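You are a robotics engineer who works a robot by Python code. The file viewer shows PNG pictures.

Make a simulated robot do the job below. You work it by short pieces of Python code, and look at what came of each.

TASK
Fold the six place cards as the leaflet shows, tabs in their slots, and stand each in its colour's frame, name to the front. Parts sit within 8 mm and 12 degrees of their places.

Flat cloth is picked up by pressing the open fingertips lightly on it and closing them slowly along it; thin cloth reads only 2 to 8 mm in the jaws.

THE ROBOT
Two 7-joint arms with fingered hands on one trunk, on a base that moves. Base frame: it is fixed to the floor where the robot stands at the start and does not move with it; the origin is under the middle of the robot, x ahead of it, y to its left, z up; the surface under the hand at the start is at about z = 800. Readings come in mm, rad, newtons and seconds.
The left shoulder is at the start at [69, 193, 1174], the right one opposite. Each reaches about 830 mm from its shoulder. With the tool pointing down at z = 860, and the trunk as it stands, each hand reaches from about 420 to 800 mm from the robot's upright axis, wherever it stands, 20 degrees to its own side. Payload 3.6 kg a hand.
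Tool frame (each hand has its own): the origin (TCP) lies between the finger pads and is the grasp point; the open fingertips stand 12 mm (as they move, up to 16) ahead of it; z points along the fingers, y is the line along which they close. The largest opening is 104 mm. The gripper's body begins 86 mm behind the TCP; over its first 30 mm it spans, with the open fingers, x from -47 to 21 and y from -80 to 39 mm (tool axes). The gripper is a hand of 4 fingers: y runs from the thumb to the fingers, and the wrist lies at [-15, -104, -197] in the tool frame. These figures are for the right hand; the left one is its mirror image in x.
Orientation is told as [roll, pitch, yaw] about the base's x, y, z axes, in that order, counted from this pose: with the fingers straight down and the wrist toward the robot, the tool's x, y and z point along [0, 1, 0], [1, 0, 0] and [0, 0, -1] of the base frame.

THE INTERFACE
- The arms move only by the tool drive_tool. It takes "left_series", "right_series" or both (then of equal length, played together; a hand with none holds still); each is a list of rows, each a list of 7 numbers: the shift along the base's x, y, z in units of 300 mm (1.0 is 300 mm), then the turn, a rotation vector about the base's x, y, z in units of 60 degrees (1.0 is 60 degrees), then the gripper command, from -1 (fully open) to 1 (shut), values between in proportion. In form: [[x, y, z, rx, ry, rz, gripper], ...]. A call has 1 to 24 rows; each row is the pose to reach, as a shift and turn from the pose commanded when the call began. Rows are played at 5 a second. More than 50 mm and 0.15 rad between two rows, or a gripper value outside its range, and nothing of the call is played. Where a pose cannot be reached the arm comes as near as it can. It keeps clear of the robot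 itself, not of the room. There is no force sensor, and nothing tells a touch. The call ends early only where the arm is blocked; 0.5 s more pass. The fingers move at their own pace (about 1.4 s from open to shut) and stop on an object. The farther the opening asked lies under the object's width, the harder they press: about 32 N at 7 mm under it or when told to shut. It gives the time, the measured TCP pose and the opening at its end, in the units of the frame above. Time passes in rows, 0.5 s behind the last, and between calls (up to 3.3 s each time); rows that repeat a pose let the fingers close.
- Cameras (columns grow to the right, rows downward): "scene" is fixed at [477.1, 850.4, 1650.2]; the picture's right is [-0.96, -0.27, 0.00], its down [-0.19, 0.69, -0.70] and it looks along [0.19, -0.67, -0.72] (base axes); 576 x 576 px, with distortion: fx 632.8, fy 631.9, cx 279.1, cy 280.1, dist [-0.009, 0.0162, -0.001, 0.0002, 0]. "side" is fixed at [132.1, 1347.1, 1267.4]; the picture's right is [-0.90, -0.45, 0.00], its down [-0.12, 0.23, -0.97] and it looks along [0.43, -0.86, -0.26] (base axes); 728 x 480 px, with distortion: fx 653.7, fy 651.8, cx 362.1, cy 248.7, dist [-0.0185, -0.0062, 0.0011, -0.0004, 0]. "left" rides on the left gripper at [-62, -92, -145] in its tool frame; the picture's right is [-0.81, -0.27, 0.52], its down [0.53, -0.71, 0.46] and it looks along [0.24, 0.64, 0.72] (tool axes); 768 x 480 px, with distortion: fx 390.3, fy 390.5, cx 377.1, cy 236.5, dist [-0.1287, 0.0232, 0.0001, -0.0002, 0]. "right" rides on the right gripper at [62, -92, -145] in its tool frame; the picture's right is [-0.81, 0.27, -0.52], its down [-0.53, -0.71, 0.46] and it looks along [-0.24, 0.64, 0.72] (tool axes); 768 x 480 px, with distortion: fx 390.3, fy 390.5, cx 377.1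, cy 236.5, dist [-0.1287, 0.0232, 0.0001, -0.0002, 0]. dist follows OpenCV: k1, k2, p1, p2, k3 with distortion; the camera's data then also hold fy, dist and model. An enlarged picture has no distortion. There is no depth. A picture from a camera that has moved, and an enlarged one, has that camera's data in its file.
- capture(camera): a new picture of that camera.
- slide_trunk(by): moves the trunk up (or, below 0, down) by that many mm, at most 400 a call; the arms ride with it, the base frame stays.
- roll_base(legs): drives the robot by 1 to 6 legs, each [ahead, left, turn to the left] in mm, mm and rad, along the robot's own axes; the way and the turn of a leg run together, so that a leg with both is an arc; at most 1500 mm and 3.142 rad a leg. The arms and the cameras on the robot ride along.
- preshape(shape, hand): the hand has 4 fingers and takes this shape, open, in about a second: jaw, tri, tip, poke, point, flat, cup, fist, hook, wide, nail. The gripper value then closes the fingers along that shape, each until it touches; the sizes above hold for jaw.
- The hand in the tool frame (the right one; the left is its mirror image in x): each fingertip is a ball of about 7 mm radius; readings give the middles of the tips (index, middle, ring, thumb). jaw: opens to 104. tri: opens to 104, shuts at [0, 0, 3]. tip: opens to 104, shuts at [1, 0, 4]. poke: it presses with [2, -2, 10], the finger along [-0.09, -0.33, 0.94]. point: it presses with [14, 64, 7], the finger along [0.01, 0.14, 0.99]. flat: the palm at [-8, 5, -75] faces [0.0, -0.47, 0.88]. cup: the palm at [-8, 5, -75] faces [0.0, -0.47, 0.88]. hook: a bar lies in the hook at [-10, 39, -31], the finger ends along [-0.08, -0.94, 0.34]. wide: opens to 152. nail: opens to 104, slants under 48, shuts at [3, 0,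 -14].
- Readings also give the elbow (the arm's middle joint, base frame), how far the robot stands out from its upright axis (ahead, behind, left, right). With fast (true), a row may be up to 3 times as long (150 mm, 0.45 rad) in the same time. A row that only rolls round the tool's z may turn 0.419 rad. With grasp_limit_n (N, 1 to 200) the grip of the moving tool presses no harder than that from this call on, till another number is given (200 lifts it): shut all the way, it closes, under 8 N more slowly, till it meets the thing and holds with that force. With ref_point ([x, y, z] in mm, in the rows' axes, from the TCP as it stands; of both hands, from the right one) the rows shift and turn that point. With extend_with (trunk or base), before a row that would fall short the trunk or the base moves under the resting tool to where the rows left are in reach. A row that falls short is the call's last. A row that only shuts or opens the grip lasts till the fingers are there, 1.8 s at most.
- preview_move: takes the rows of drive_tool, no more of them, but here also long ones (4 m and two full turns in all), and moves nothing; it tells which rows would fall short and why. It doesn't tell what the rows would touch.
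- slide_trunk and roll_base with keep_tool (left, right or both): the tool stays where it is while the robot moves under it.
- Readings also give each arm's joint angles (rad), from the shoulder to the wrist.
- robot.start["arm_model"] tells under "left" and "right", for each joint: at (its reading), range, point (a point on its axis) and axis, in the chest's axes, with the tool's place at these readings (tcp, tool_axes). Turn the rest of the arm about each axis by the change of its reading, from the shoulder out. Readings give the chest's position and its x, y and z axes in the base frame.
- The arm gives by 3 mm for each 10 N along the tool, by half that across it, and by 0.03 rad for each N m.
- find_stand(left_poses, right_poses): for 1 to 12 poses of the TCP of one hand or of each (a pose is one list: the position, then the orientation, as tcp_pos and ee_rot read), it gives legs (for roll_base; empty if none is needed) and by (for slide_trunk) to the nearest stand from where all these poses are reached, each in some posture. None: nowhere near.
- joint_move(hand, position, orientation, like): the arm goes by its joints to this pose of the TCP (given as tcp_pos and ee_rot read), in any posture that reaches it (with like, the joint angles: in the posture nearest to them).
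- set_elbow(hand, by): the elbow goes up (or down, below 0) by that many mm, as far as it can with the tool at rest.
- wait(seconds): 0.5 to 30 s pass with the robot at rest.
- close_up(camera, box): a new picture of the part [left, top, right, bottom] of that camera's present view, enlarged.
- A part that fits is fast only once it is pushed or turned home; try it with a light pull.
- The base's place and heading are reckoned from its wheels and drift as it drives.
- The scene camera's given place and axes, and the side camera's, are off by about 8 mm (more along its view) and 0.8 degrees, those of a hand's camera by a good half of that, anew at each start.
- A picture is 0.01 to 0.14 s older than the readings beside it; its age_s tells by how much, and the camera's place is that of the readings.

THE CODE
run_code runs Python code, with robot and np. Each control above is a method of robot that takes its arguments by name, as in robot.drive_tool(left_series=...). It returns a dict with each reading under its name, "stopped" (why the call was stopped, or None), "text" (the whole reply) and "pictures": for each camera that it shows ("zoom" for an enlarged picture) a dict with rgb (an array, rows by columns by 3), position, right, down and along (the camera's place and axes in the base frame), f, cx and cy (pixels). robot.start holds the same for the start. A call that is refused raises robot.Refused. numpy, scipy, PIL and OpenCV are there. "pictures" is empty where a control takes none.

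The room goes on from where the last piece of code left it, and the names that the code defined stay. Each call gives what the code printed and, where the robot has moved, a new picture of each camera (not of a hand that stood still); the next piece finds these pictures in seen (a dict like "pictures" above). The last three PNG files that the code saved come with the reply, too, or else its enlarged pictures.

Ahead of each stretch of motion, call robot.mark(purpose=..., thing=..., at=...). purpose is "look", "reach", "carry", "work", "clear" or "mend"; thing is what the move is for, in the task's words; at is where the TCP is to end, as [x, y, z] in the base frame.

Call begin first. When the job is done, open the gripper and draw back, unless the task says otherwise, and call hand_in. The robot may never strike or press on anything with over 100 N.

Request:
begin()

```text
The code runs in /workdir/runs/start0.
time_s: 0.0
left_tcp_pos: [463.8, 287.1, 1125.5]
left_ee_rot: [0.0, -0.001, 0.0]
left_opening: 103.8
left_shape: jaw
left_fingertips: [[-5.9, 57.7, 3.2], [10.5, 58.8, 4.2], [28.0, 59.7, 0.2], [1.0, -58.9, 2.5]]
left_joint angles: [1.515, 1.002, -0.305, 2.122, 1.173, -1.948, 0.672]
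left_elbow: [234.6, 450.6, 1106.8]
right_tcp_pos: [409.4, -91.6, 1054.8]
right_ee_rot: [0.0, -0.001, 0.0]
right_opening: 103.7
right_shape: jaw
right_fingertips: [[5.3, 58.2, 2.9], [-11.5, 59.2, 4.5], [-28.8, 58.9, 0.0], [-0.5, -59.3, 1.5]]
right_joint angles: [1.899, 0.71, -1.072, 2.435, -2.03, 1.943, -1.656]
right_elbow: [320.2, -377.5, 1149.4]
trunk travel left (down, up): [-407.0, 129.0]
robot x, y, heading: [-0.3, 0.5, -0.004]
stands out: [540.0, 260.0, 530.0, 449.0]
chest position: [51.2, -0.3, 1183.6]
chest axes: [[0.8859, 0.0, -0.4639], [0.0, 1.0, 0.0], [0.4639, 0.0, 0.8859]]
at 0 s; pictures: scene, right, left, side
```

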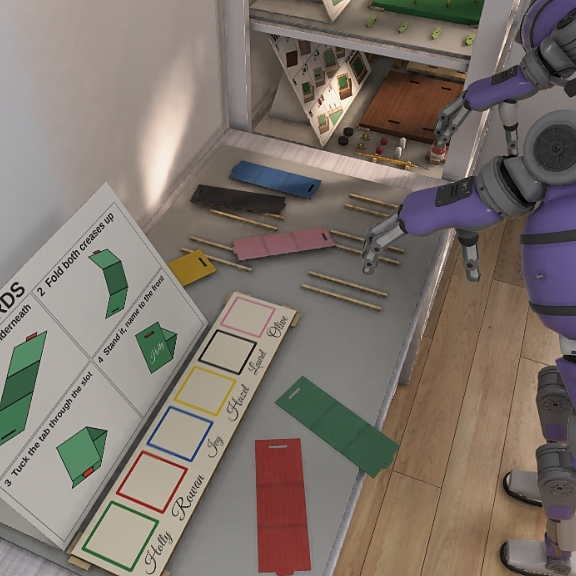

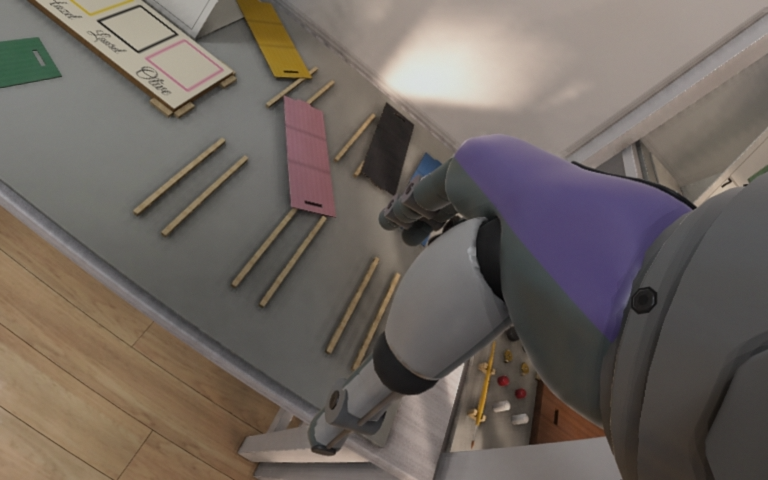

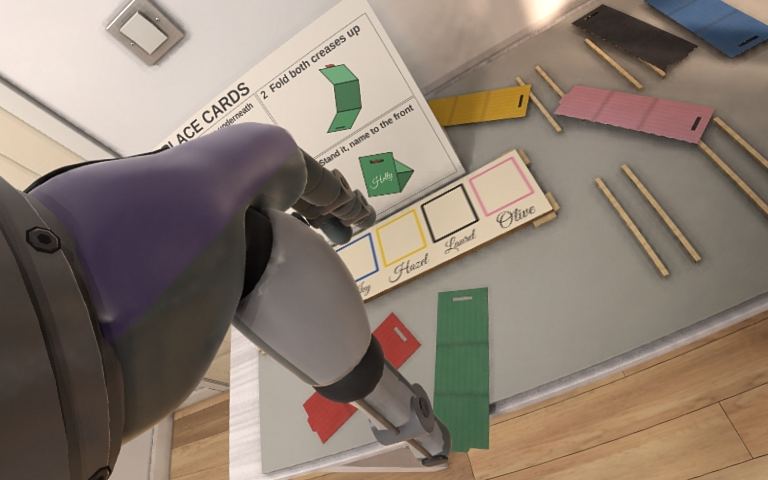

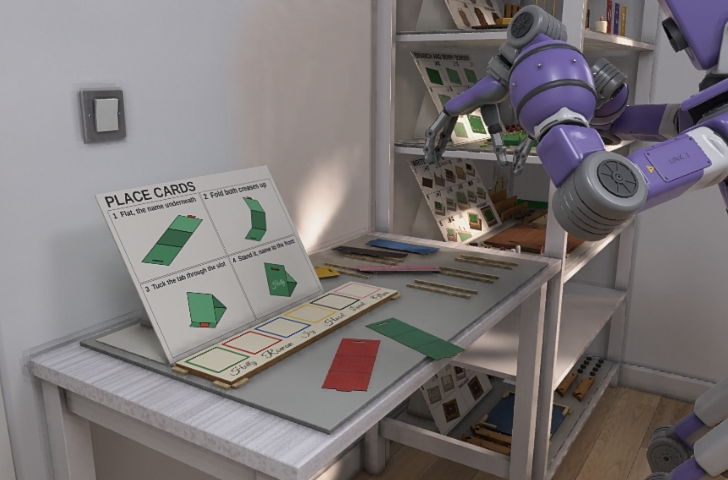

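```python
import numpy as np, json
from PIL import Image
print(robot.start.keys())
print(robot.start['arm_model'])
for k,v in robot.start['pictures'].items():
    print(k,{a:b for a,b in v.items() if a!='rgb'})
r=robot.close_up(camera='side',box=[90,150,330,370])
print(r['text'])
Image.fromarray(r['pictures']['zoom']['rgb']).save('a.png')
r=robot.close_up(camera='scene',box=[0,180,220,500])
Image.fromarray(r['pictures']['zoom']['rgb']).save('b.png')
r=robot.close_up(camera='left',box=[290,30,450,230])
Image.fromarray(r['pictures']['zoom']['rgb']).save('c.png')
```

```text
dict_keys(['stopped', 'text', 'time_s', 'left_tcp_pos', 'left_ee_rot', 'left_opening', 'left_shape', 'left_fingertips', 'left_joint angles', 'left_elbow', 'right_tcp_pos', 'right_ee_rot', 'right_opening', 'right_shape', 'right_fingertips', 'right_joint angles', 'right_elbow', 'trunk travel left (down, up)', 'robot x, y, heading', 'stands out', 'chest position', 'chest axes', 'pictures', 'arm_model'])
{'left': {'at': [1.51582, 1.00112, -0.30578, 2.12145, 1.17356, -1.94831, 0.67265], 'range': [[-1.15192, 2.96706], [-0.40143, 2.56563], [-2.56563, 2.56563], [0.03491, 2.51327], [-2.86234, 2.86234], [-2.00713, 2.00713], [-3.00197, 3.00197]], 'point': [[20.0, 124.6, 0.0], [20.0, 192.6, 0.0], [70.4, 271.4, -2.8], [196.9, 450.6, 18.1], [213.0, 415.7, 106.8], [208.8, 302.3, 266.4], [258.5, 302.3, 242.9]], 'axis': [[0.0, -1.0, 0.0], [0.055, 0.0, 0.9985], [-0.5385, -0.8421, 0.0296], [0.7852, -0.5143, -0.3447], [0.0214, 0.579, -0.815], [-0.2668, -0.7823, -0.5628], [-0.9036, 0.0, 0.4285]], 'slides': [False, False, False, False, False, False, False], 'tcp': [392.8, 287.3, 140.1], 'tool_axes': [[-0.0002, 1.0, -0.0002], [0.886, 0.0002, 0.4638], [0.4638, -0.0001, -0.886]]}, 'right': {'at': [1.89857, 0.70965, -1.0725, 2.43439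, -2.03034, 1.94308, -1.65684], 'range': [[-1.15192, 2.96706], [-0.40143, 2.56563], [-2.56563, 2.56563], [0.03491, 2.51327], [-2.86234, 2.86234], [-2.00713, 2.00713], [-3.00197, 3.00197]], 'point': [[20.0, -124.6, 0.0], [20.0, -192.6, 0.0], [87.2, -253.6, 22.9], [255.4, -376.5, 94.7], [250.5, -288.5, 134.5], [193.0, -106.7, 179.2], [242.7, -106.8, 155.6]], 'axis': [[0.0, -1.0, 0.0], [0.3219, 0.0, -0.9468], [0.7182, -0.6516, 0.2442], [-0.5776, -0.3625, 0.7314], [-0.2939, 0.9282, 0.228], [-0.4264, 0.0862, -0.9004], [0.9038, -0.0007, -0.4281]], 'slides': [False, False, False, False, False, False, False], 'tcp': [377.0, -91.9, 52.9], 'tool_axes': [[0.0007, 1.0, -0.0001], [0.8857, -0.0006, 0.4642], [0.4642, -0.0004, -0.8857]]}}
scene {'position': array([ 477.1,  850.4, 1650.2]), 'right': array([-0.9631, -0.2691,  0.    ]), 'down': array([-0.1929,  0.6903, -0.6974]), 'along': array([ 0.1877, -0.6717, -0.7167]), 'f': 632.8, 'cx': 279.1, 'cy': 280.1, 'fy': 631.9, 'dist': array([-0.009 ,  0.0162, -0.001 ,  0.0002,  0.    ]), 'model': 'radial', 'age_s': 0.081}
right {'position': array([ 318.6,  -29.1, 1201.1]), 'right': array([ 0.2746, -0.8102,  0.5177]), 'down': array([-0.7129, -0.533 , -0.456 ]), 'along': array([ 0.6453, -0.2439, -0.7239]), 'f': 390.3, 'cx': 377.1, 'cy': 236.5, 'fy': 390.5, 'dist': array([-1.287e-01,  2.320e-02,  1.000e-04, -2.000e-04,  0.000e+00]), 'model': 'radial', 'age_s': 0.034}
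left {'position': array([ 373.2,  225.4, 1270.4]), 'right': array([-0.2754, -0.8106, -0.5167]), 'down': array([-0.715 ,  0.5321, -0.4535]), 'along': array([ 0.6426,  0.2445, -0.7262]), 'f': 390.3, 'cx': 377.1, 'cy': 236.5, 'fy': 390.5, 'dist': array([-1.287e-01,  2.320e-02,  1.000e-04, -2.000e-04,  0.000e+00]), 'model': 'radial', 'age_s': 0.022}
side {'position': array([ 132.1, 1347.1, 1267.4]), 'right': array([-0.8952, -0.4457,  0.    ]), 'down': array([-0.1165,  0.234 , -0.9652]), 'along': array([ 0.4302, -0.864 , -0.2614]), 'f': 653.7, 'cx': 362.1, 'cy': 248.7, 'fy': 651.8, 'dist': array([-0.0185, -0.0062,  0.0011, -0.0004,  0.    ]), 'model': 'radial', 'age_s': 0.035}
2.16 times; it has an f, cx and cy of its own
at 0 s; pictures: a.png, b.png, c.png
```

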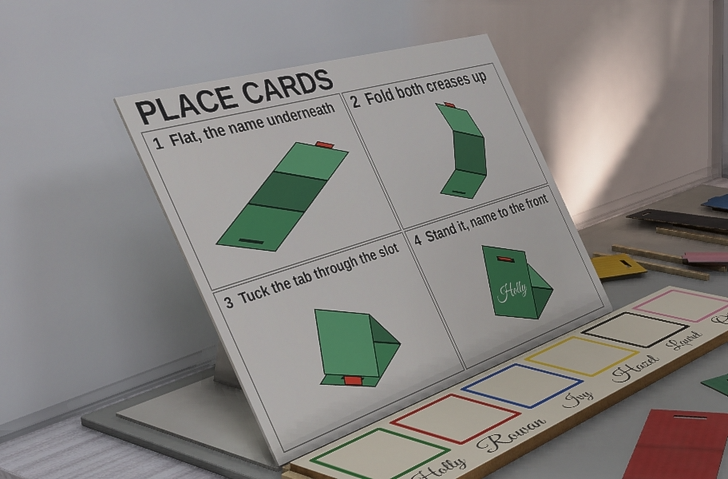

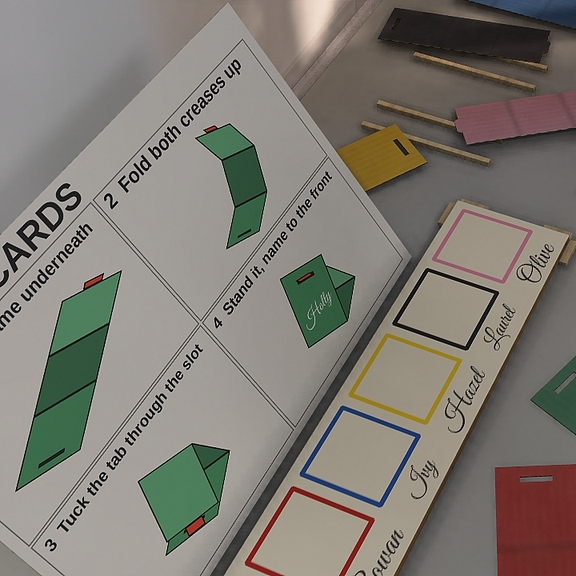

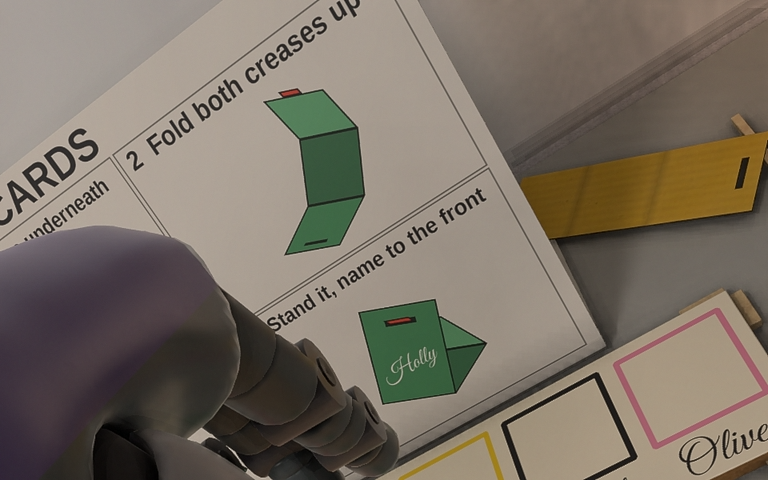

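```python
def zoom(cam,box,name=None):
    r=robot.close_up(camera=cam,box=box)
    z=r['pictures']['zoom']
    if name: Image.fromarray(z['rgb']).save(name)
    return z
zoom('scene',[40,410,130,500],'a.png')
zoom('scene',[110,300,200,390],'b.png')
zoom('side',[170,260,310,345],'c.png')
```

```text
at 0 s; pictures: a.png, b.png, c.png
```

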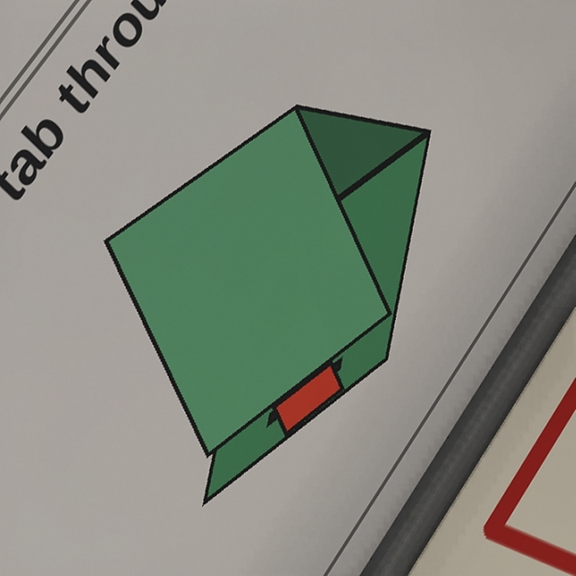

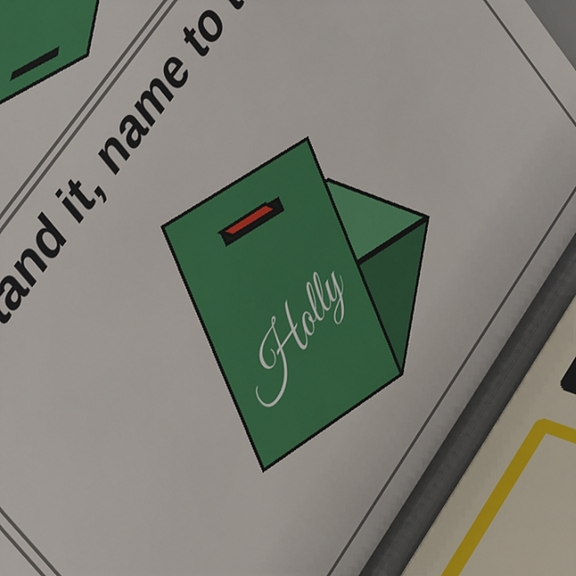

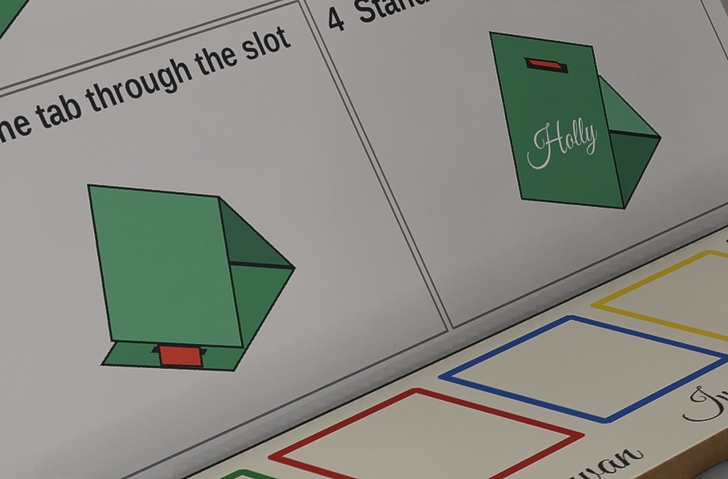

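```python
zoom('scene',[160,130,420,390],'a.png')
zoom('scene',[220,360,436,576],'b.png')
zoom('side',[290,220,530,320],'c.png')
```

```text
at 0 s; pictures: a.png, b.png, c.png
```

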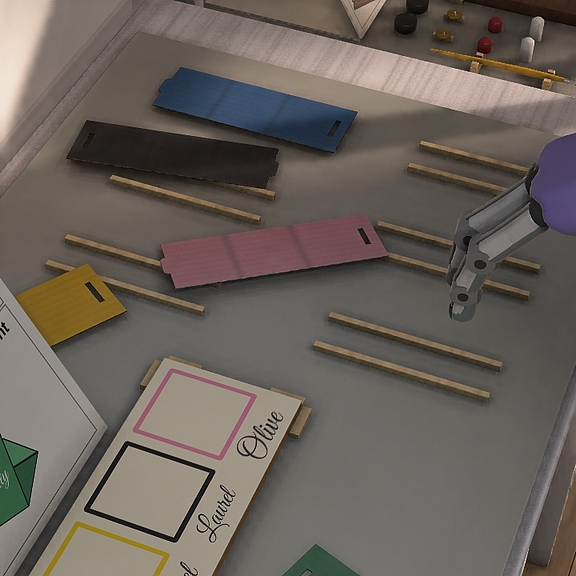

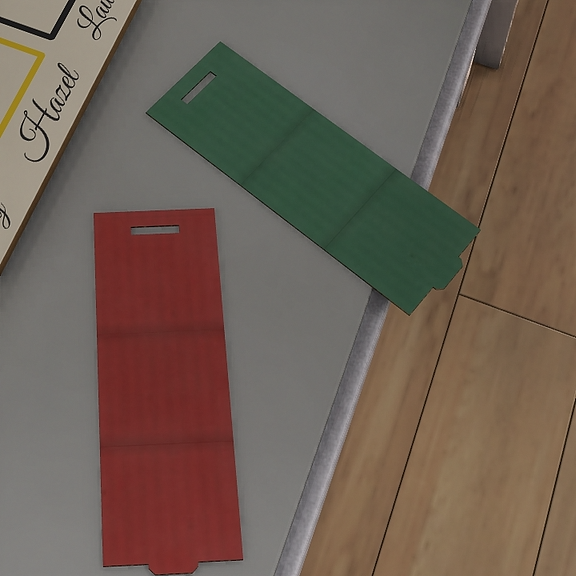

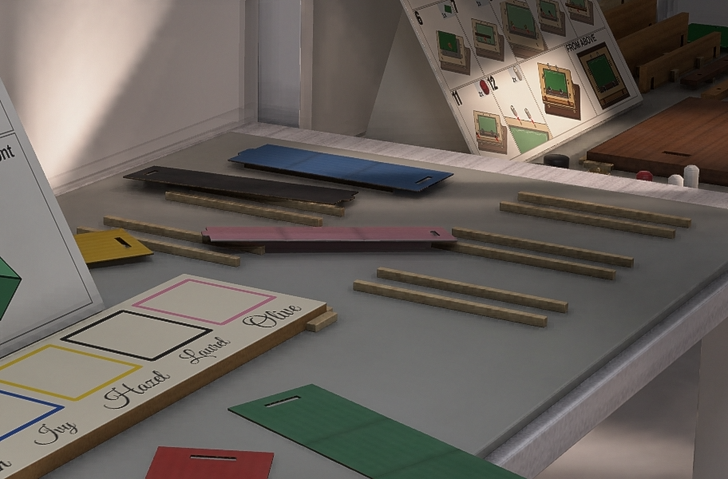

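```python
import cv2
from PIL import ImageDraw
from scipy.spatial.transform import Rotation as Rot
from scipy.optimize import least_squares
np.set_printoptions(precision=2,suppress=True,linewidth=160)
def camK(c):
    return np.array([[c['f'],0,c['cx']],[0,c.get('fy',c['f']),c['cy']],[0,0,1.]])
def camR(c):
    R=np.array([c['right'],c['down'],c['along']],float)
    u,s,vt=np.linalg.svd(R); return u@vt
def camD(c):
    d=c.get('dist',None)
    return np.zeros(5) if d is None else np.array(d,float)
def proj(c,P):
    P=np.atleast_2d(np.array(P,float))
    q=(P-np.array(c['position']))@camR(c).T
    x=q[:,0]/q[:,2]; y=q[:,1]/q[:,2]
    k1,k2,p1,p2,k3=camD(c); r2=x*x+y*y
    f=1+k1*r2+k2*r2*r2+k3*r2**3
    xd=x*f+2*p1*x*y+p2*(r2+2*x*x); yd=y*f+p1*(r2+2*y*y)+2*p2*x*y
    K=camK(c)
    out=np.stack([K[0,0]*xd+K[0,2],K[1,1]*yd+K[1,2]],1)
    out[q[:,2]<=1]=-1e4
    return out
def ray(c,uv):
    uv=np.atleast_2d(np.array(uv,float))
    n=cv2.undistortPointsIter(uv.reshape(-1,1,2),camK(c),camD(c),None,None,(3,50,1e-9)).reshape(-1,2)
    d=np.c_[n,np.ones(len(n))]@camR(c)
    return d/np.linalg.norm(d,axis=1)[:,None]
def onz(c,uv,z):
    d=ray(c,uv); p=np.array(c['position'],float)
    return p+d*((z-p[2])/d[:,2])[:,None]
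def tri(obs):
    A=np.zeros((3,3));b=np.zeros(3);L=[]
    for c,uv in obs:
        d=ray(c,uv)[0];p=np.array(c['position'],float);M=np.eye(3)-np.outer(d,d);A+=M;b+=M@p;L.append((M,p))
    X=np.linalg.solve(A,b)
    return X,[round(float(np.linalg.norm(M@(X-p))),1) for M,p in L]
def topview(c,z,xr,yr,s=1.0,grid=50):
    # image: up = +x, left = +y
    xs=np.arange(xr[1],xr[0],-1/s); ys=np.arange(yr[1],yr[0],-1/s)
    Y,X=np.meshgrid(ys,xs)
    uv=proj(c,np.c_[X.ravel(),Y.ravel(),np.full(X.size,z)]).astype(np.float32)
    im=cv2.remap(np.ascontiguousarray(c['rgb']),uv[:,0].reshape(X.shape),uv[:,1].reshape(X.shape),cv2.INTER_CUBIC)
    I=Image.fromarray(im);d=ImageDraw.Draw(I,'RGBA')
    if grid:
        for x in np.arange(np.ceil(xr[0]/grid)*grid,xr[1],grid):
            v=(xr[1]-x)*s; d.line([(0,v),(I.width,v)],fill=(255,255,255,60)); d.text((2,v),str(int(x)),fill=(255,255,0,255))
        for y in np.arange(np.ceil(yr[0]/grid)*grid,yr[1],grid):
            u=(yr[1]-y)*s; d.line([(u,0),(u,I.height)],fill=(255,255,255,60)); d.text((u,2),str(int(y)),fill=(255,255,0,255))
    return I
S0=robot.start['pictures']
for k,n in (('scene','a'),('left','b'),('right','c')):
    topview(S0[k],800,(300,1000),(-450,700),1.0).save(n+'.png')
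```

```text
at 0 s; pictures: a.png, b.png, c.png
```

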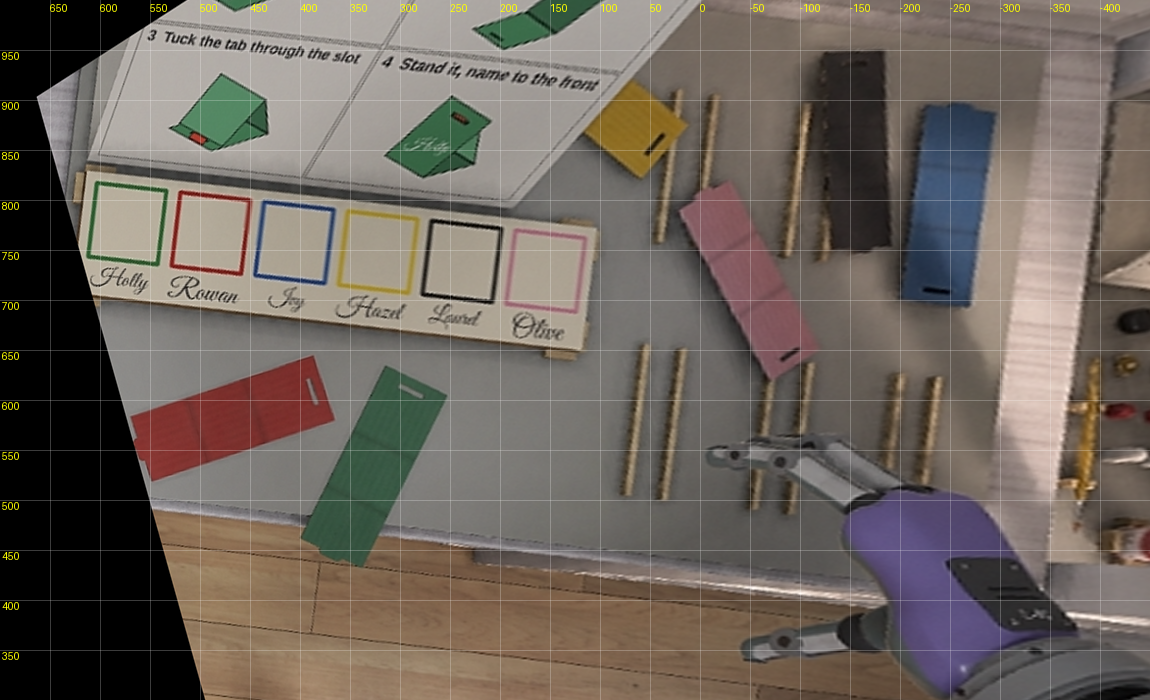

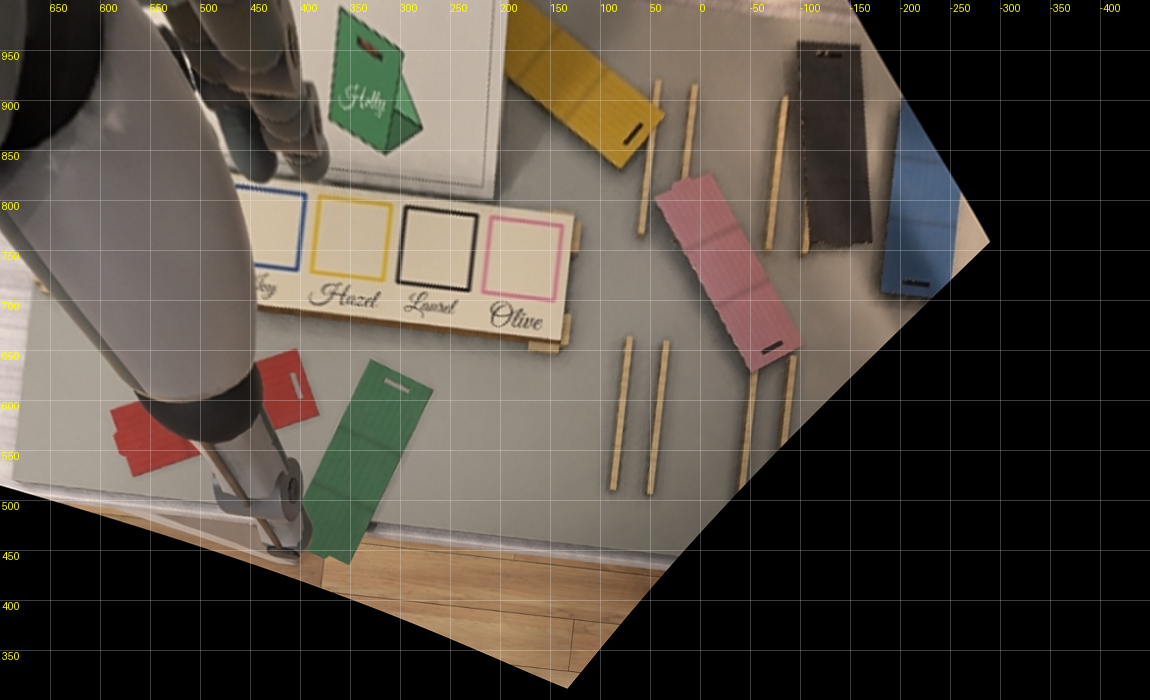

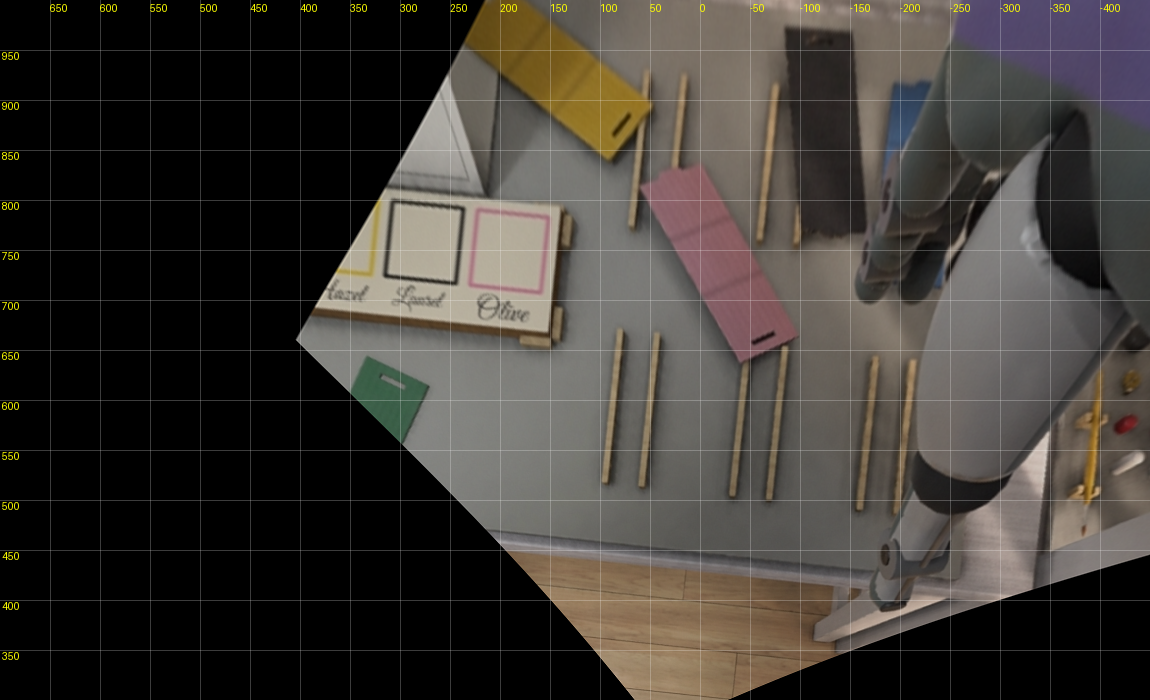

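```python
import time
z1=zoom('scene',[340,405,436,501],'a.png')
z2=zoom('left',[280,370,408,450],'b.png')
z3=zoom('left',[410,270,538,350],'c.png')
print({a:b for a,b in z1.items() if a!='rgb'}, z1['rgb'].shape)
```

```text
{'position': array([ 477.1,  850.4, 1650.2]), 'right': array([-0.96, -0.27,  0.  ]), 'down': array([-0.19,  0.69, -0.7 ]), 'along': array([ 0.19, -0.67, -0.72]), 'f': 3778.6, 'cx': -363.3, 'cy': -747.9, 'age_s': 0.081} (576, 576, 3)
at 0 s; pictures: a.png, b.png, c.png
```

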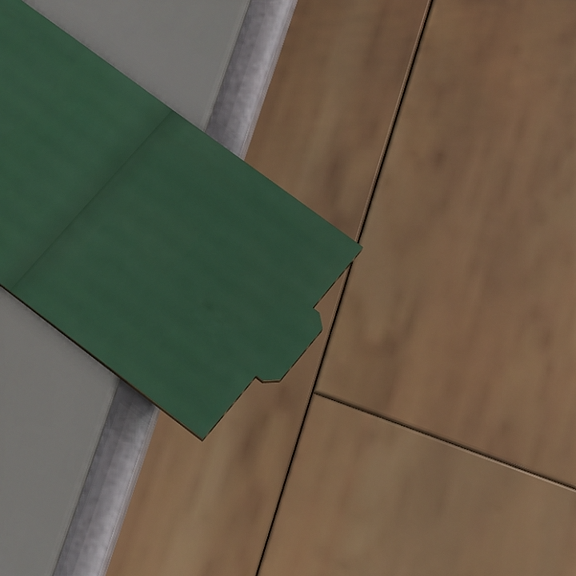

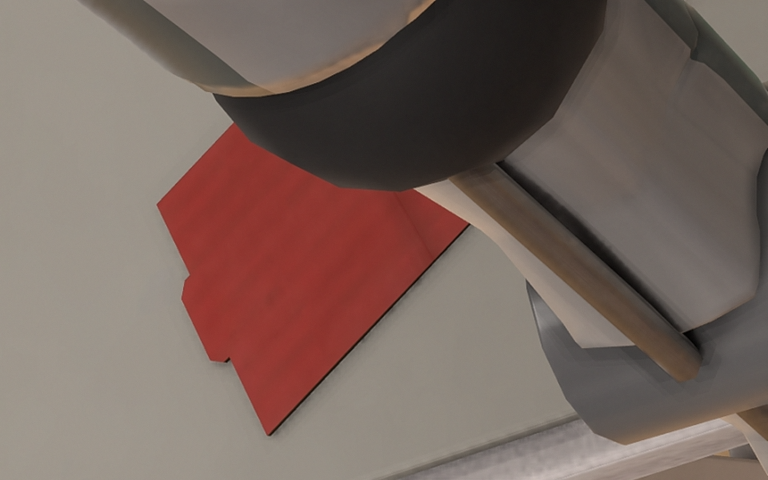

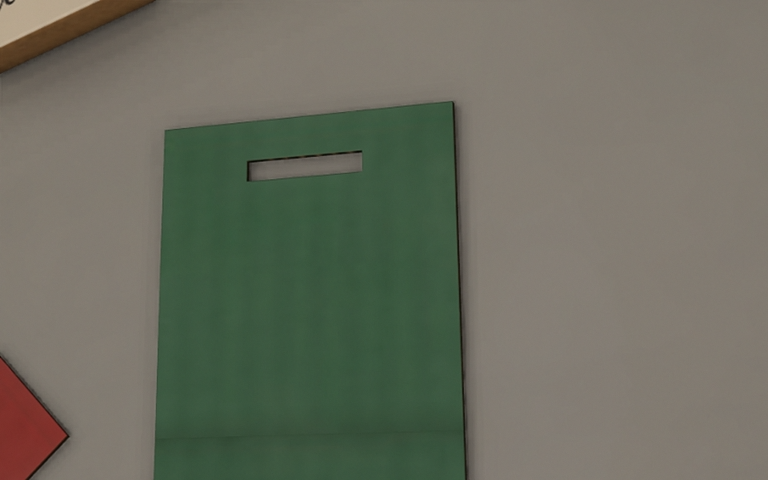

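```python
import pickle
def mosaic(cam,box=None,k=4,base=None):
    """undistorted pinhole mosaic, k times enlarged, of part of the camera's present view"""
    W,H={'scene':(576,576),'side':(728,480),'left':(768,480),'right':(768,480)}[cam]
    if box is None: box=[0,0,W,H]
    tw,th=W/k,H/k
    tiles=[]
    nx=max(1,int(np.ceil((box[2]-box[0])/(tw*0.85)))); ny=max(1,int(np.ceil((box[3]-box[1])/(th*0.85))))
    xs=np.linspace(box[0],max(box[0],box[2]-tw),nx); ys=np.linspace(box[1],max(box[1],box[3]-th),ny)
    for x in xs:
        for y in ys:
            x=min(x,W-tw);y=min(y,H-th)
            tiles.append(robot.close_up(camera=cam,box=[int(x),int(y),int(x+tw),int(y+th)])['pictures']['zoom'])
    f0={'scene':632.8,'side':653.7}.get(cam,390.3)*k
    ex=[]
    for t in tiles:
        h,w=t['rgb'].shape[:2]; s=f0/t['f']
        ex.append([(0-t['cx'])*s,(0-t['cy'])*s,(w-t['cx'])*s,(h-t['cy'])*s])
    ex=np.array(ex); x0,y0=np.floor(ex[:,0].min()),np.floor(ex[:,1].min()); x1,y1=ex[:,2].max(),ex[:,3].max()
    MW,MH=int(x1-x0),int(y1-y0)
    acc=np.zeros((MH,MW,3),np.float32);wt=np.zeros((MH,MW),np.float32)
    for t in tiles:
        h,w=t['rgb'].shape[:2]; s=f0/t['f']
        A=np.array([[s,0,-t['cx']*s-x0],[0,s,-t['cy']*s-y0]])
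        wx=np.minimum(np.arange(w),np.arange(w)[::-1]);wy=np.minimum(np.arange(h),np.arange(h)[::-1])
        m=(np.minimum.outer(wy,wx).astype(np.float32))
        mm=cv2.warpAffine(m,A,(MW,MH))
        acc+=cv2.warpAffine(t['rgb'].astype(np.float32),A,(MW,MH),flags=cv2.INTER_CUBIC)*mm[...,None];wt+=mm
    c={a:tiles[0][a] for a in ('position','right','down','along')}
    c.update(f=f0,cx=-x0,cy=-y0,rgb=np.clip(acc/np.maximum(wt,1e-3)[...,None],0,255).astype(np.uint8),cam=cam)
    return c
t=time.time()
M0={}
M0['scene']=mosaic('scene',[0,120,480,576]);print(time.time()-t)
M0['side']=mosaic('side',[20,150,570,440])
M0['left']=mosaic('left',[220,0,768,480])
M0['right']=mosaic('right',[0,0,480,430])
print(time.time()-t,[v['rgb'].shape for v in M0.values()])
pickle.dump(M0,open('M0.pkl','wb'))
Image.fromarray(M0['scene']['rgb']).resize((1200,int(1200*M0['scene']['rgb'].shape[0]/M0['scene']['rgb'].shape[1]))).save('a.png')
Image.fromarray(M0['right']['rgb']).resize((1200,int(1200*M0['right']['rgb'].shape[0]/M0['right']['rgb'].shape[1]))).save('b.png')
Image.fromarray(M0['side']['rgb']).resize((1400,int(1400*M0['side']['rgb'].shape[0]/M0['side']['rgb'].shape[1]))).save('c.png')
print(M0['left']['right'].tolist())
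```

```text
20.133818864822388
87.98191022872925 [(1831, 1926, 3), (1171, 2214, 3), (2299, 2576, 3), (2041, 2247, 3)]
[-0.2754, -0.8106, -0.5167]
at 0 s; pictures: a.png, b.png, c.png
```

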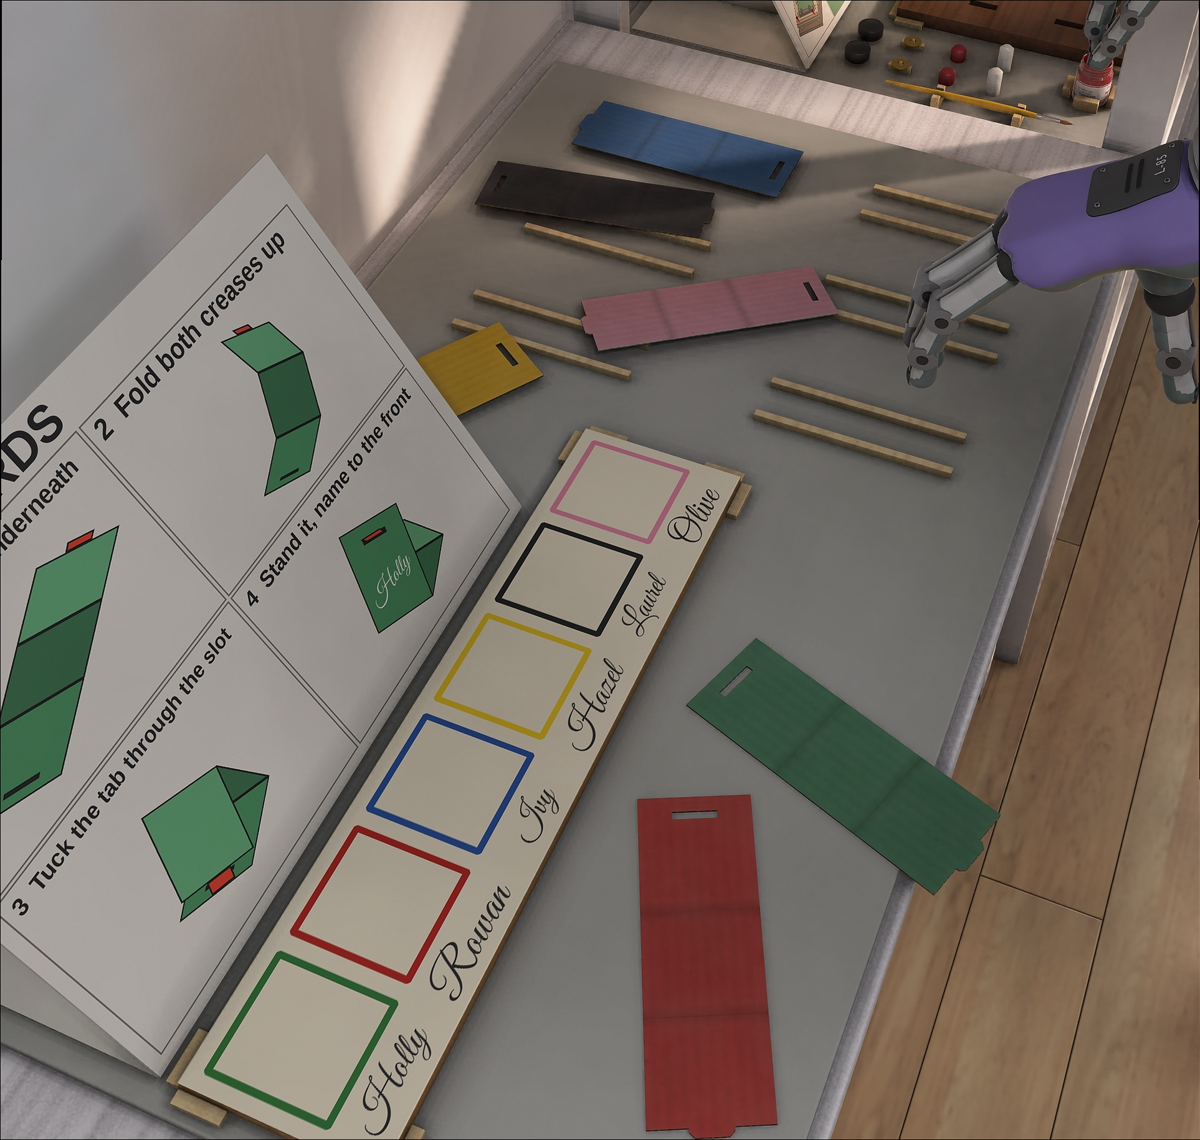

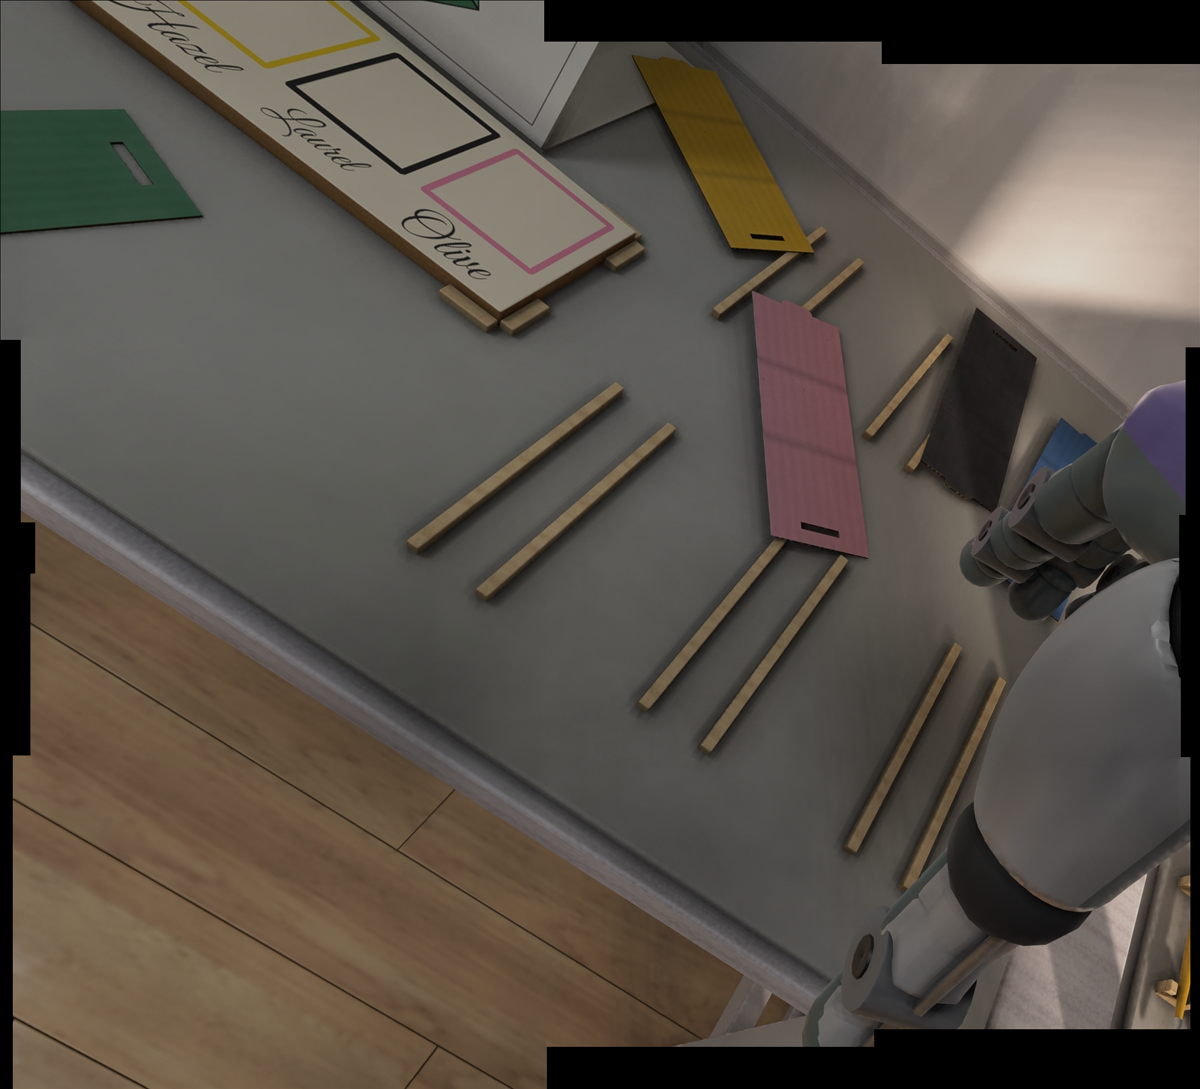

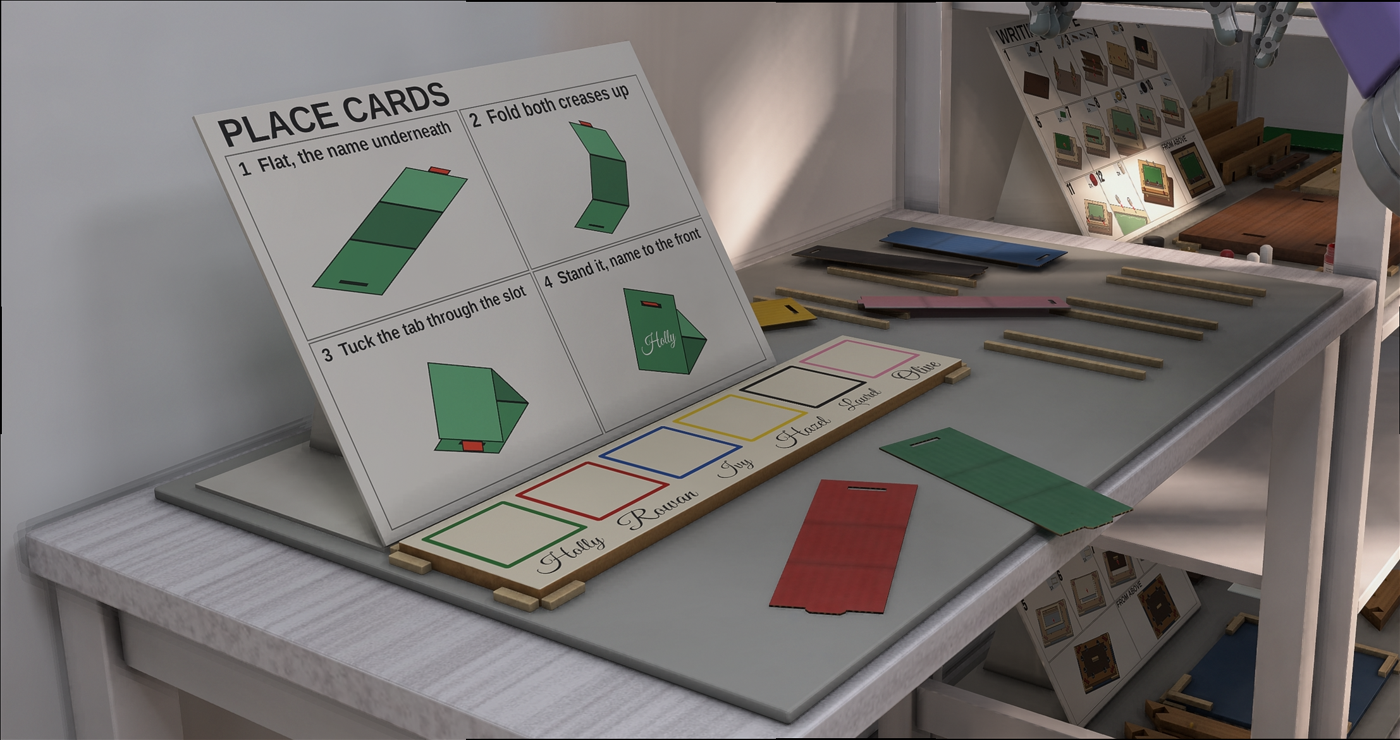

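```python
c=M0['left']
Image.fromarray(c['rgb']).resize((1288,int(c['rgb'].shape[0]/2))).save('a.png')
for k,v in M0.items(): print(k,v['rgb'].shape,v['cx'],v['cy'])
```

```text
scene (1831, 1926, 3) 1120.0 642.0
side (1171, 2214, 3) 1378.0 400.0
left (2299, 2576, 3) 704.0 1134.0
right (2041, 2247, 3) 1791.0 1123.0
at 0 s; pictures: a.png
```

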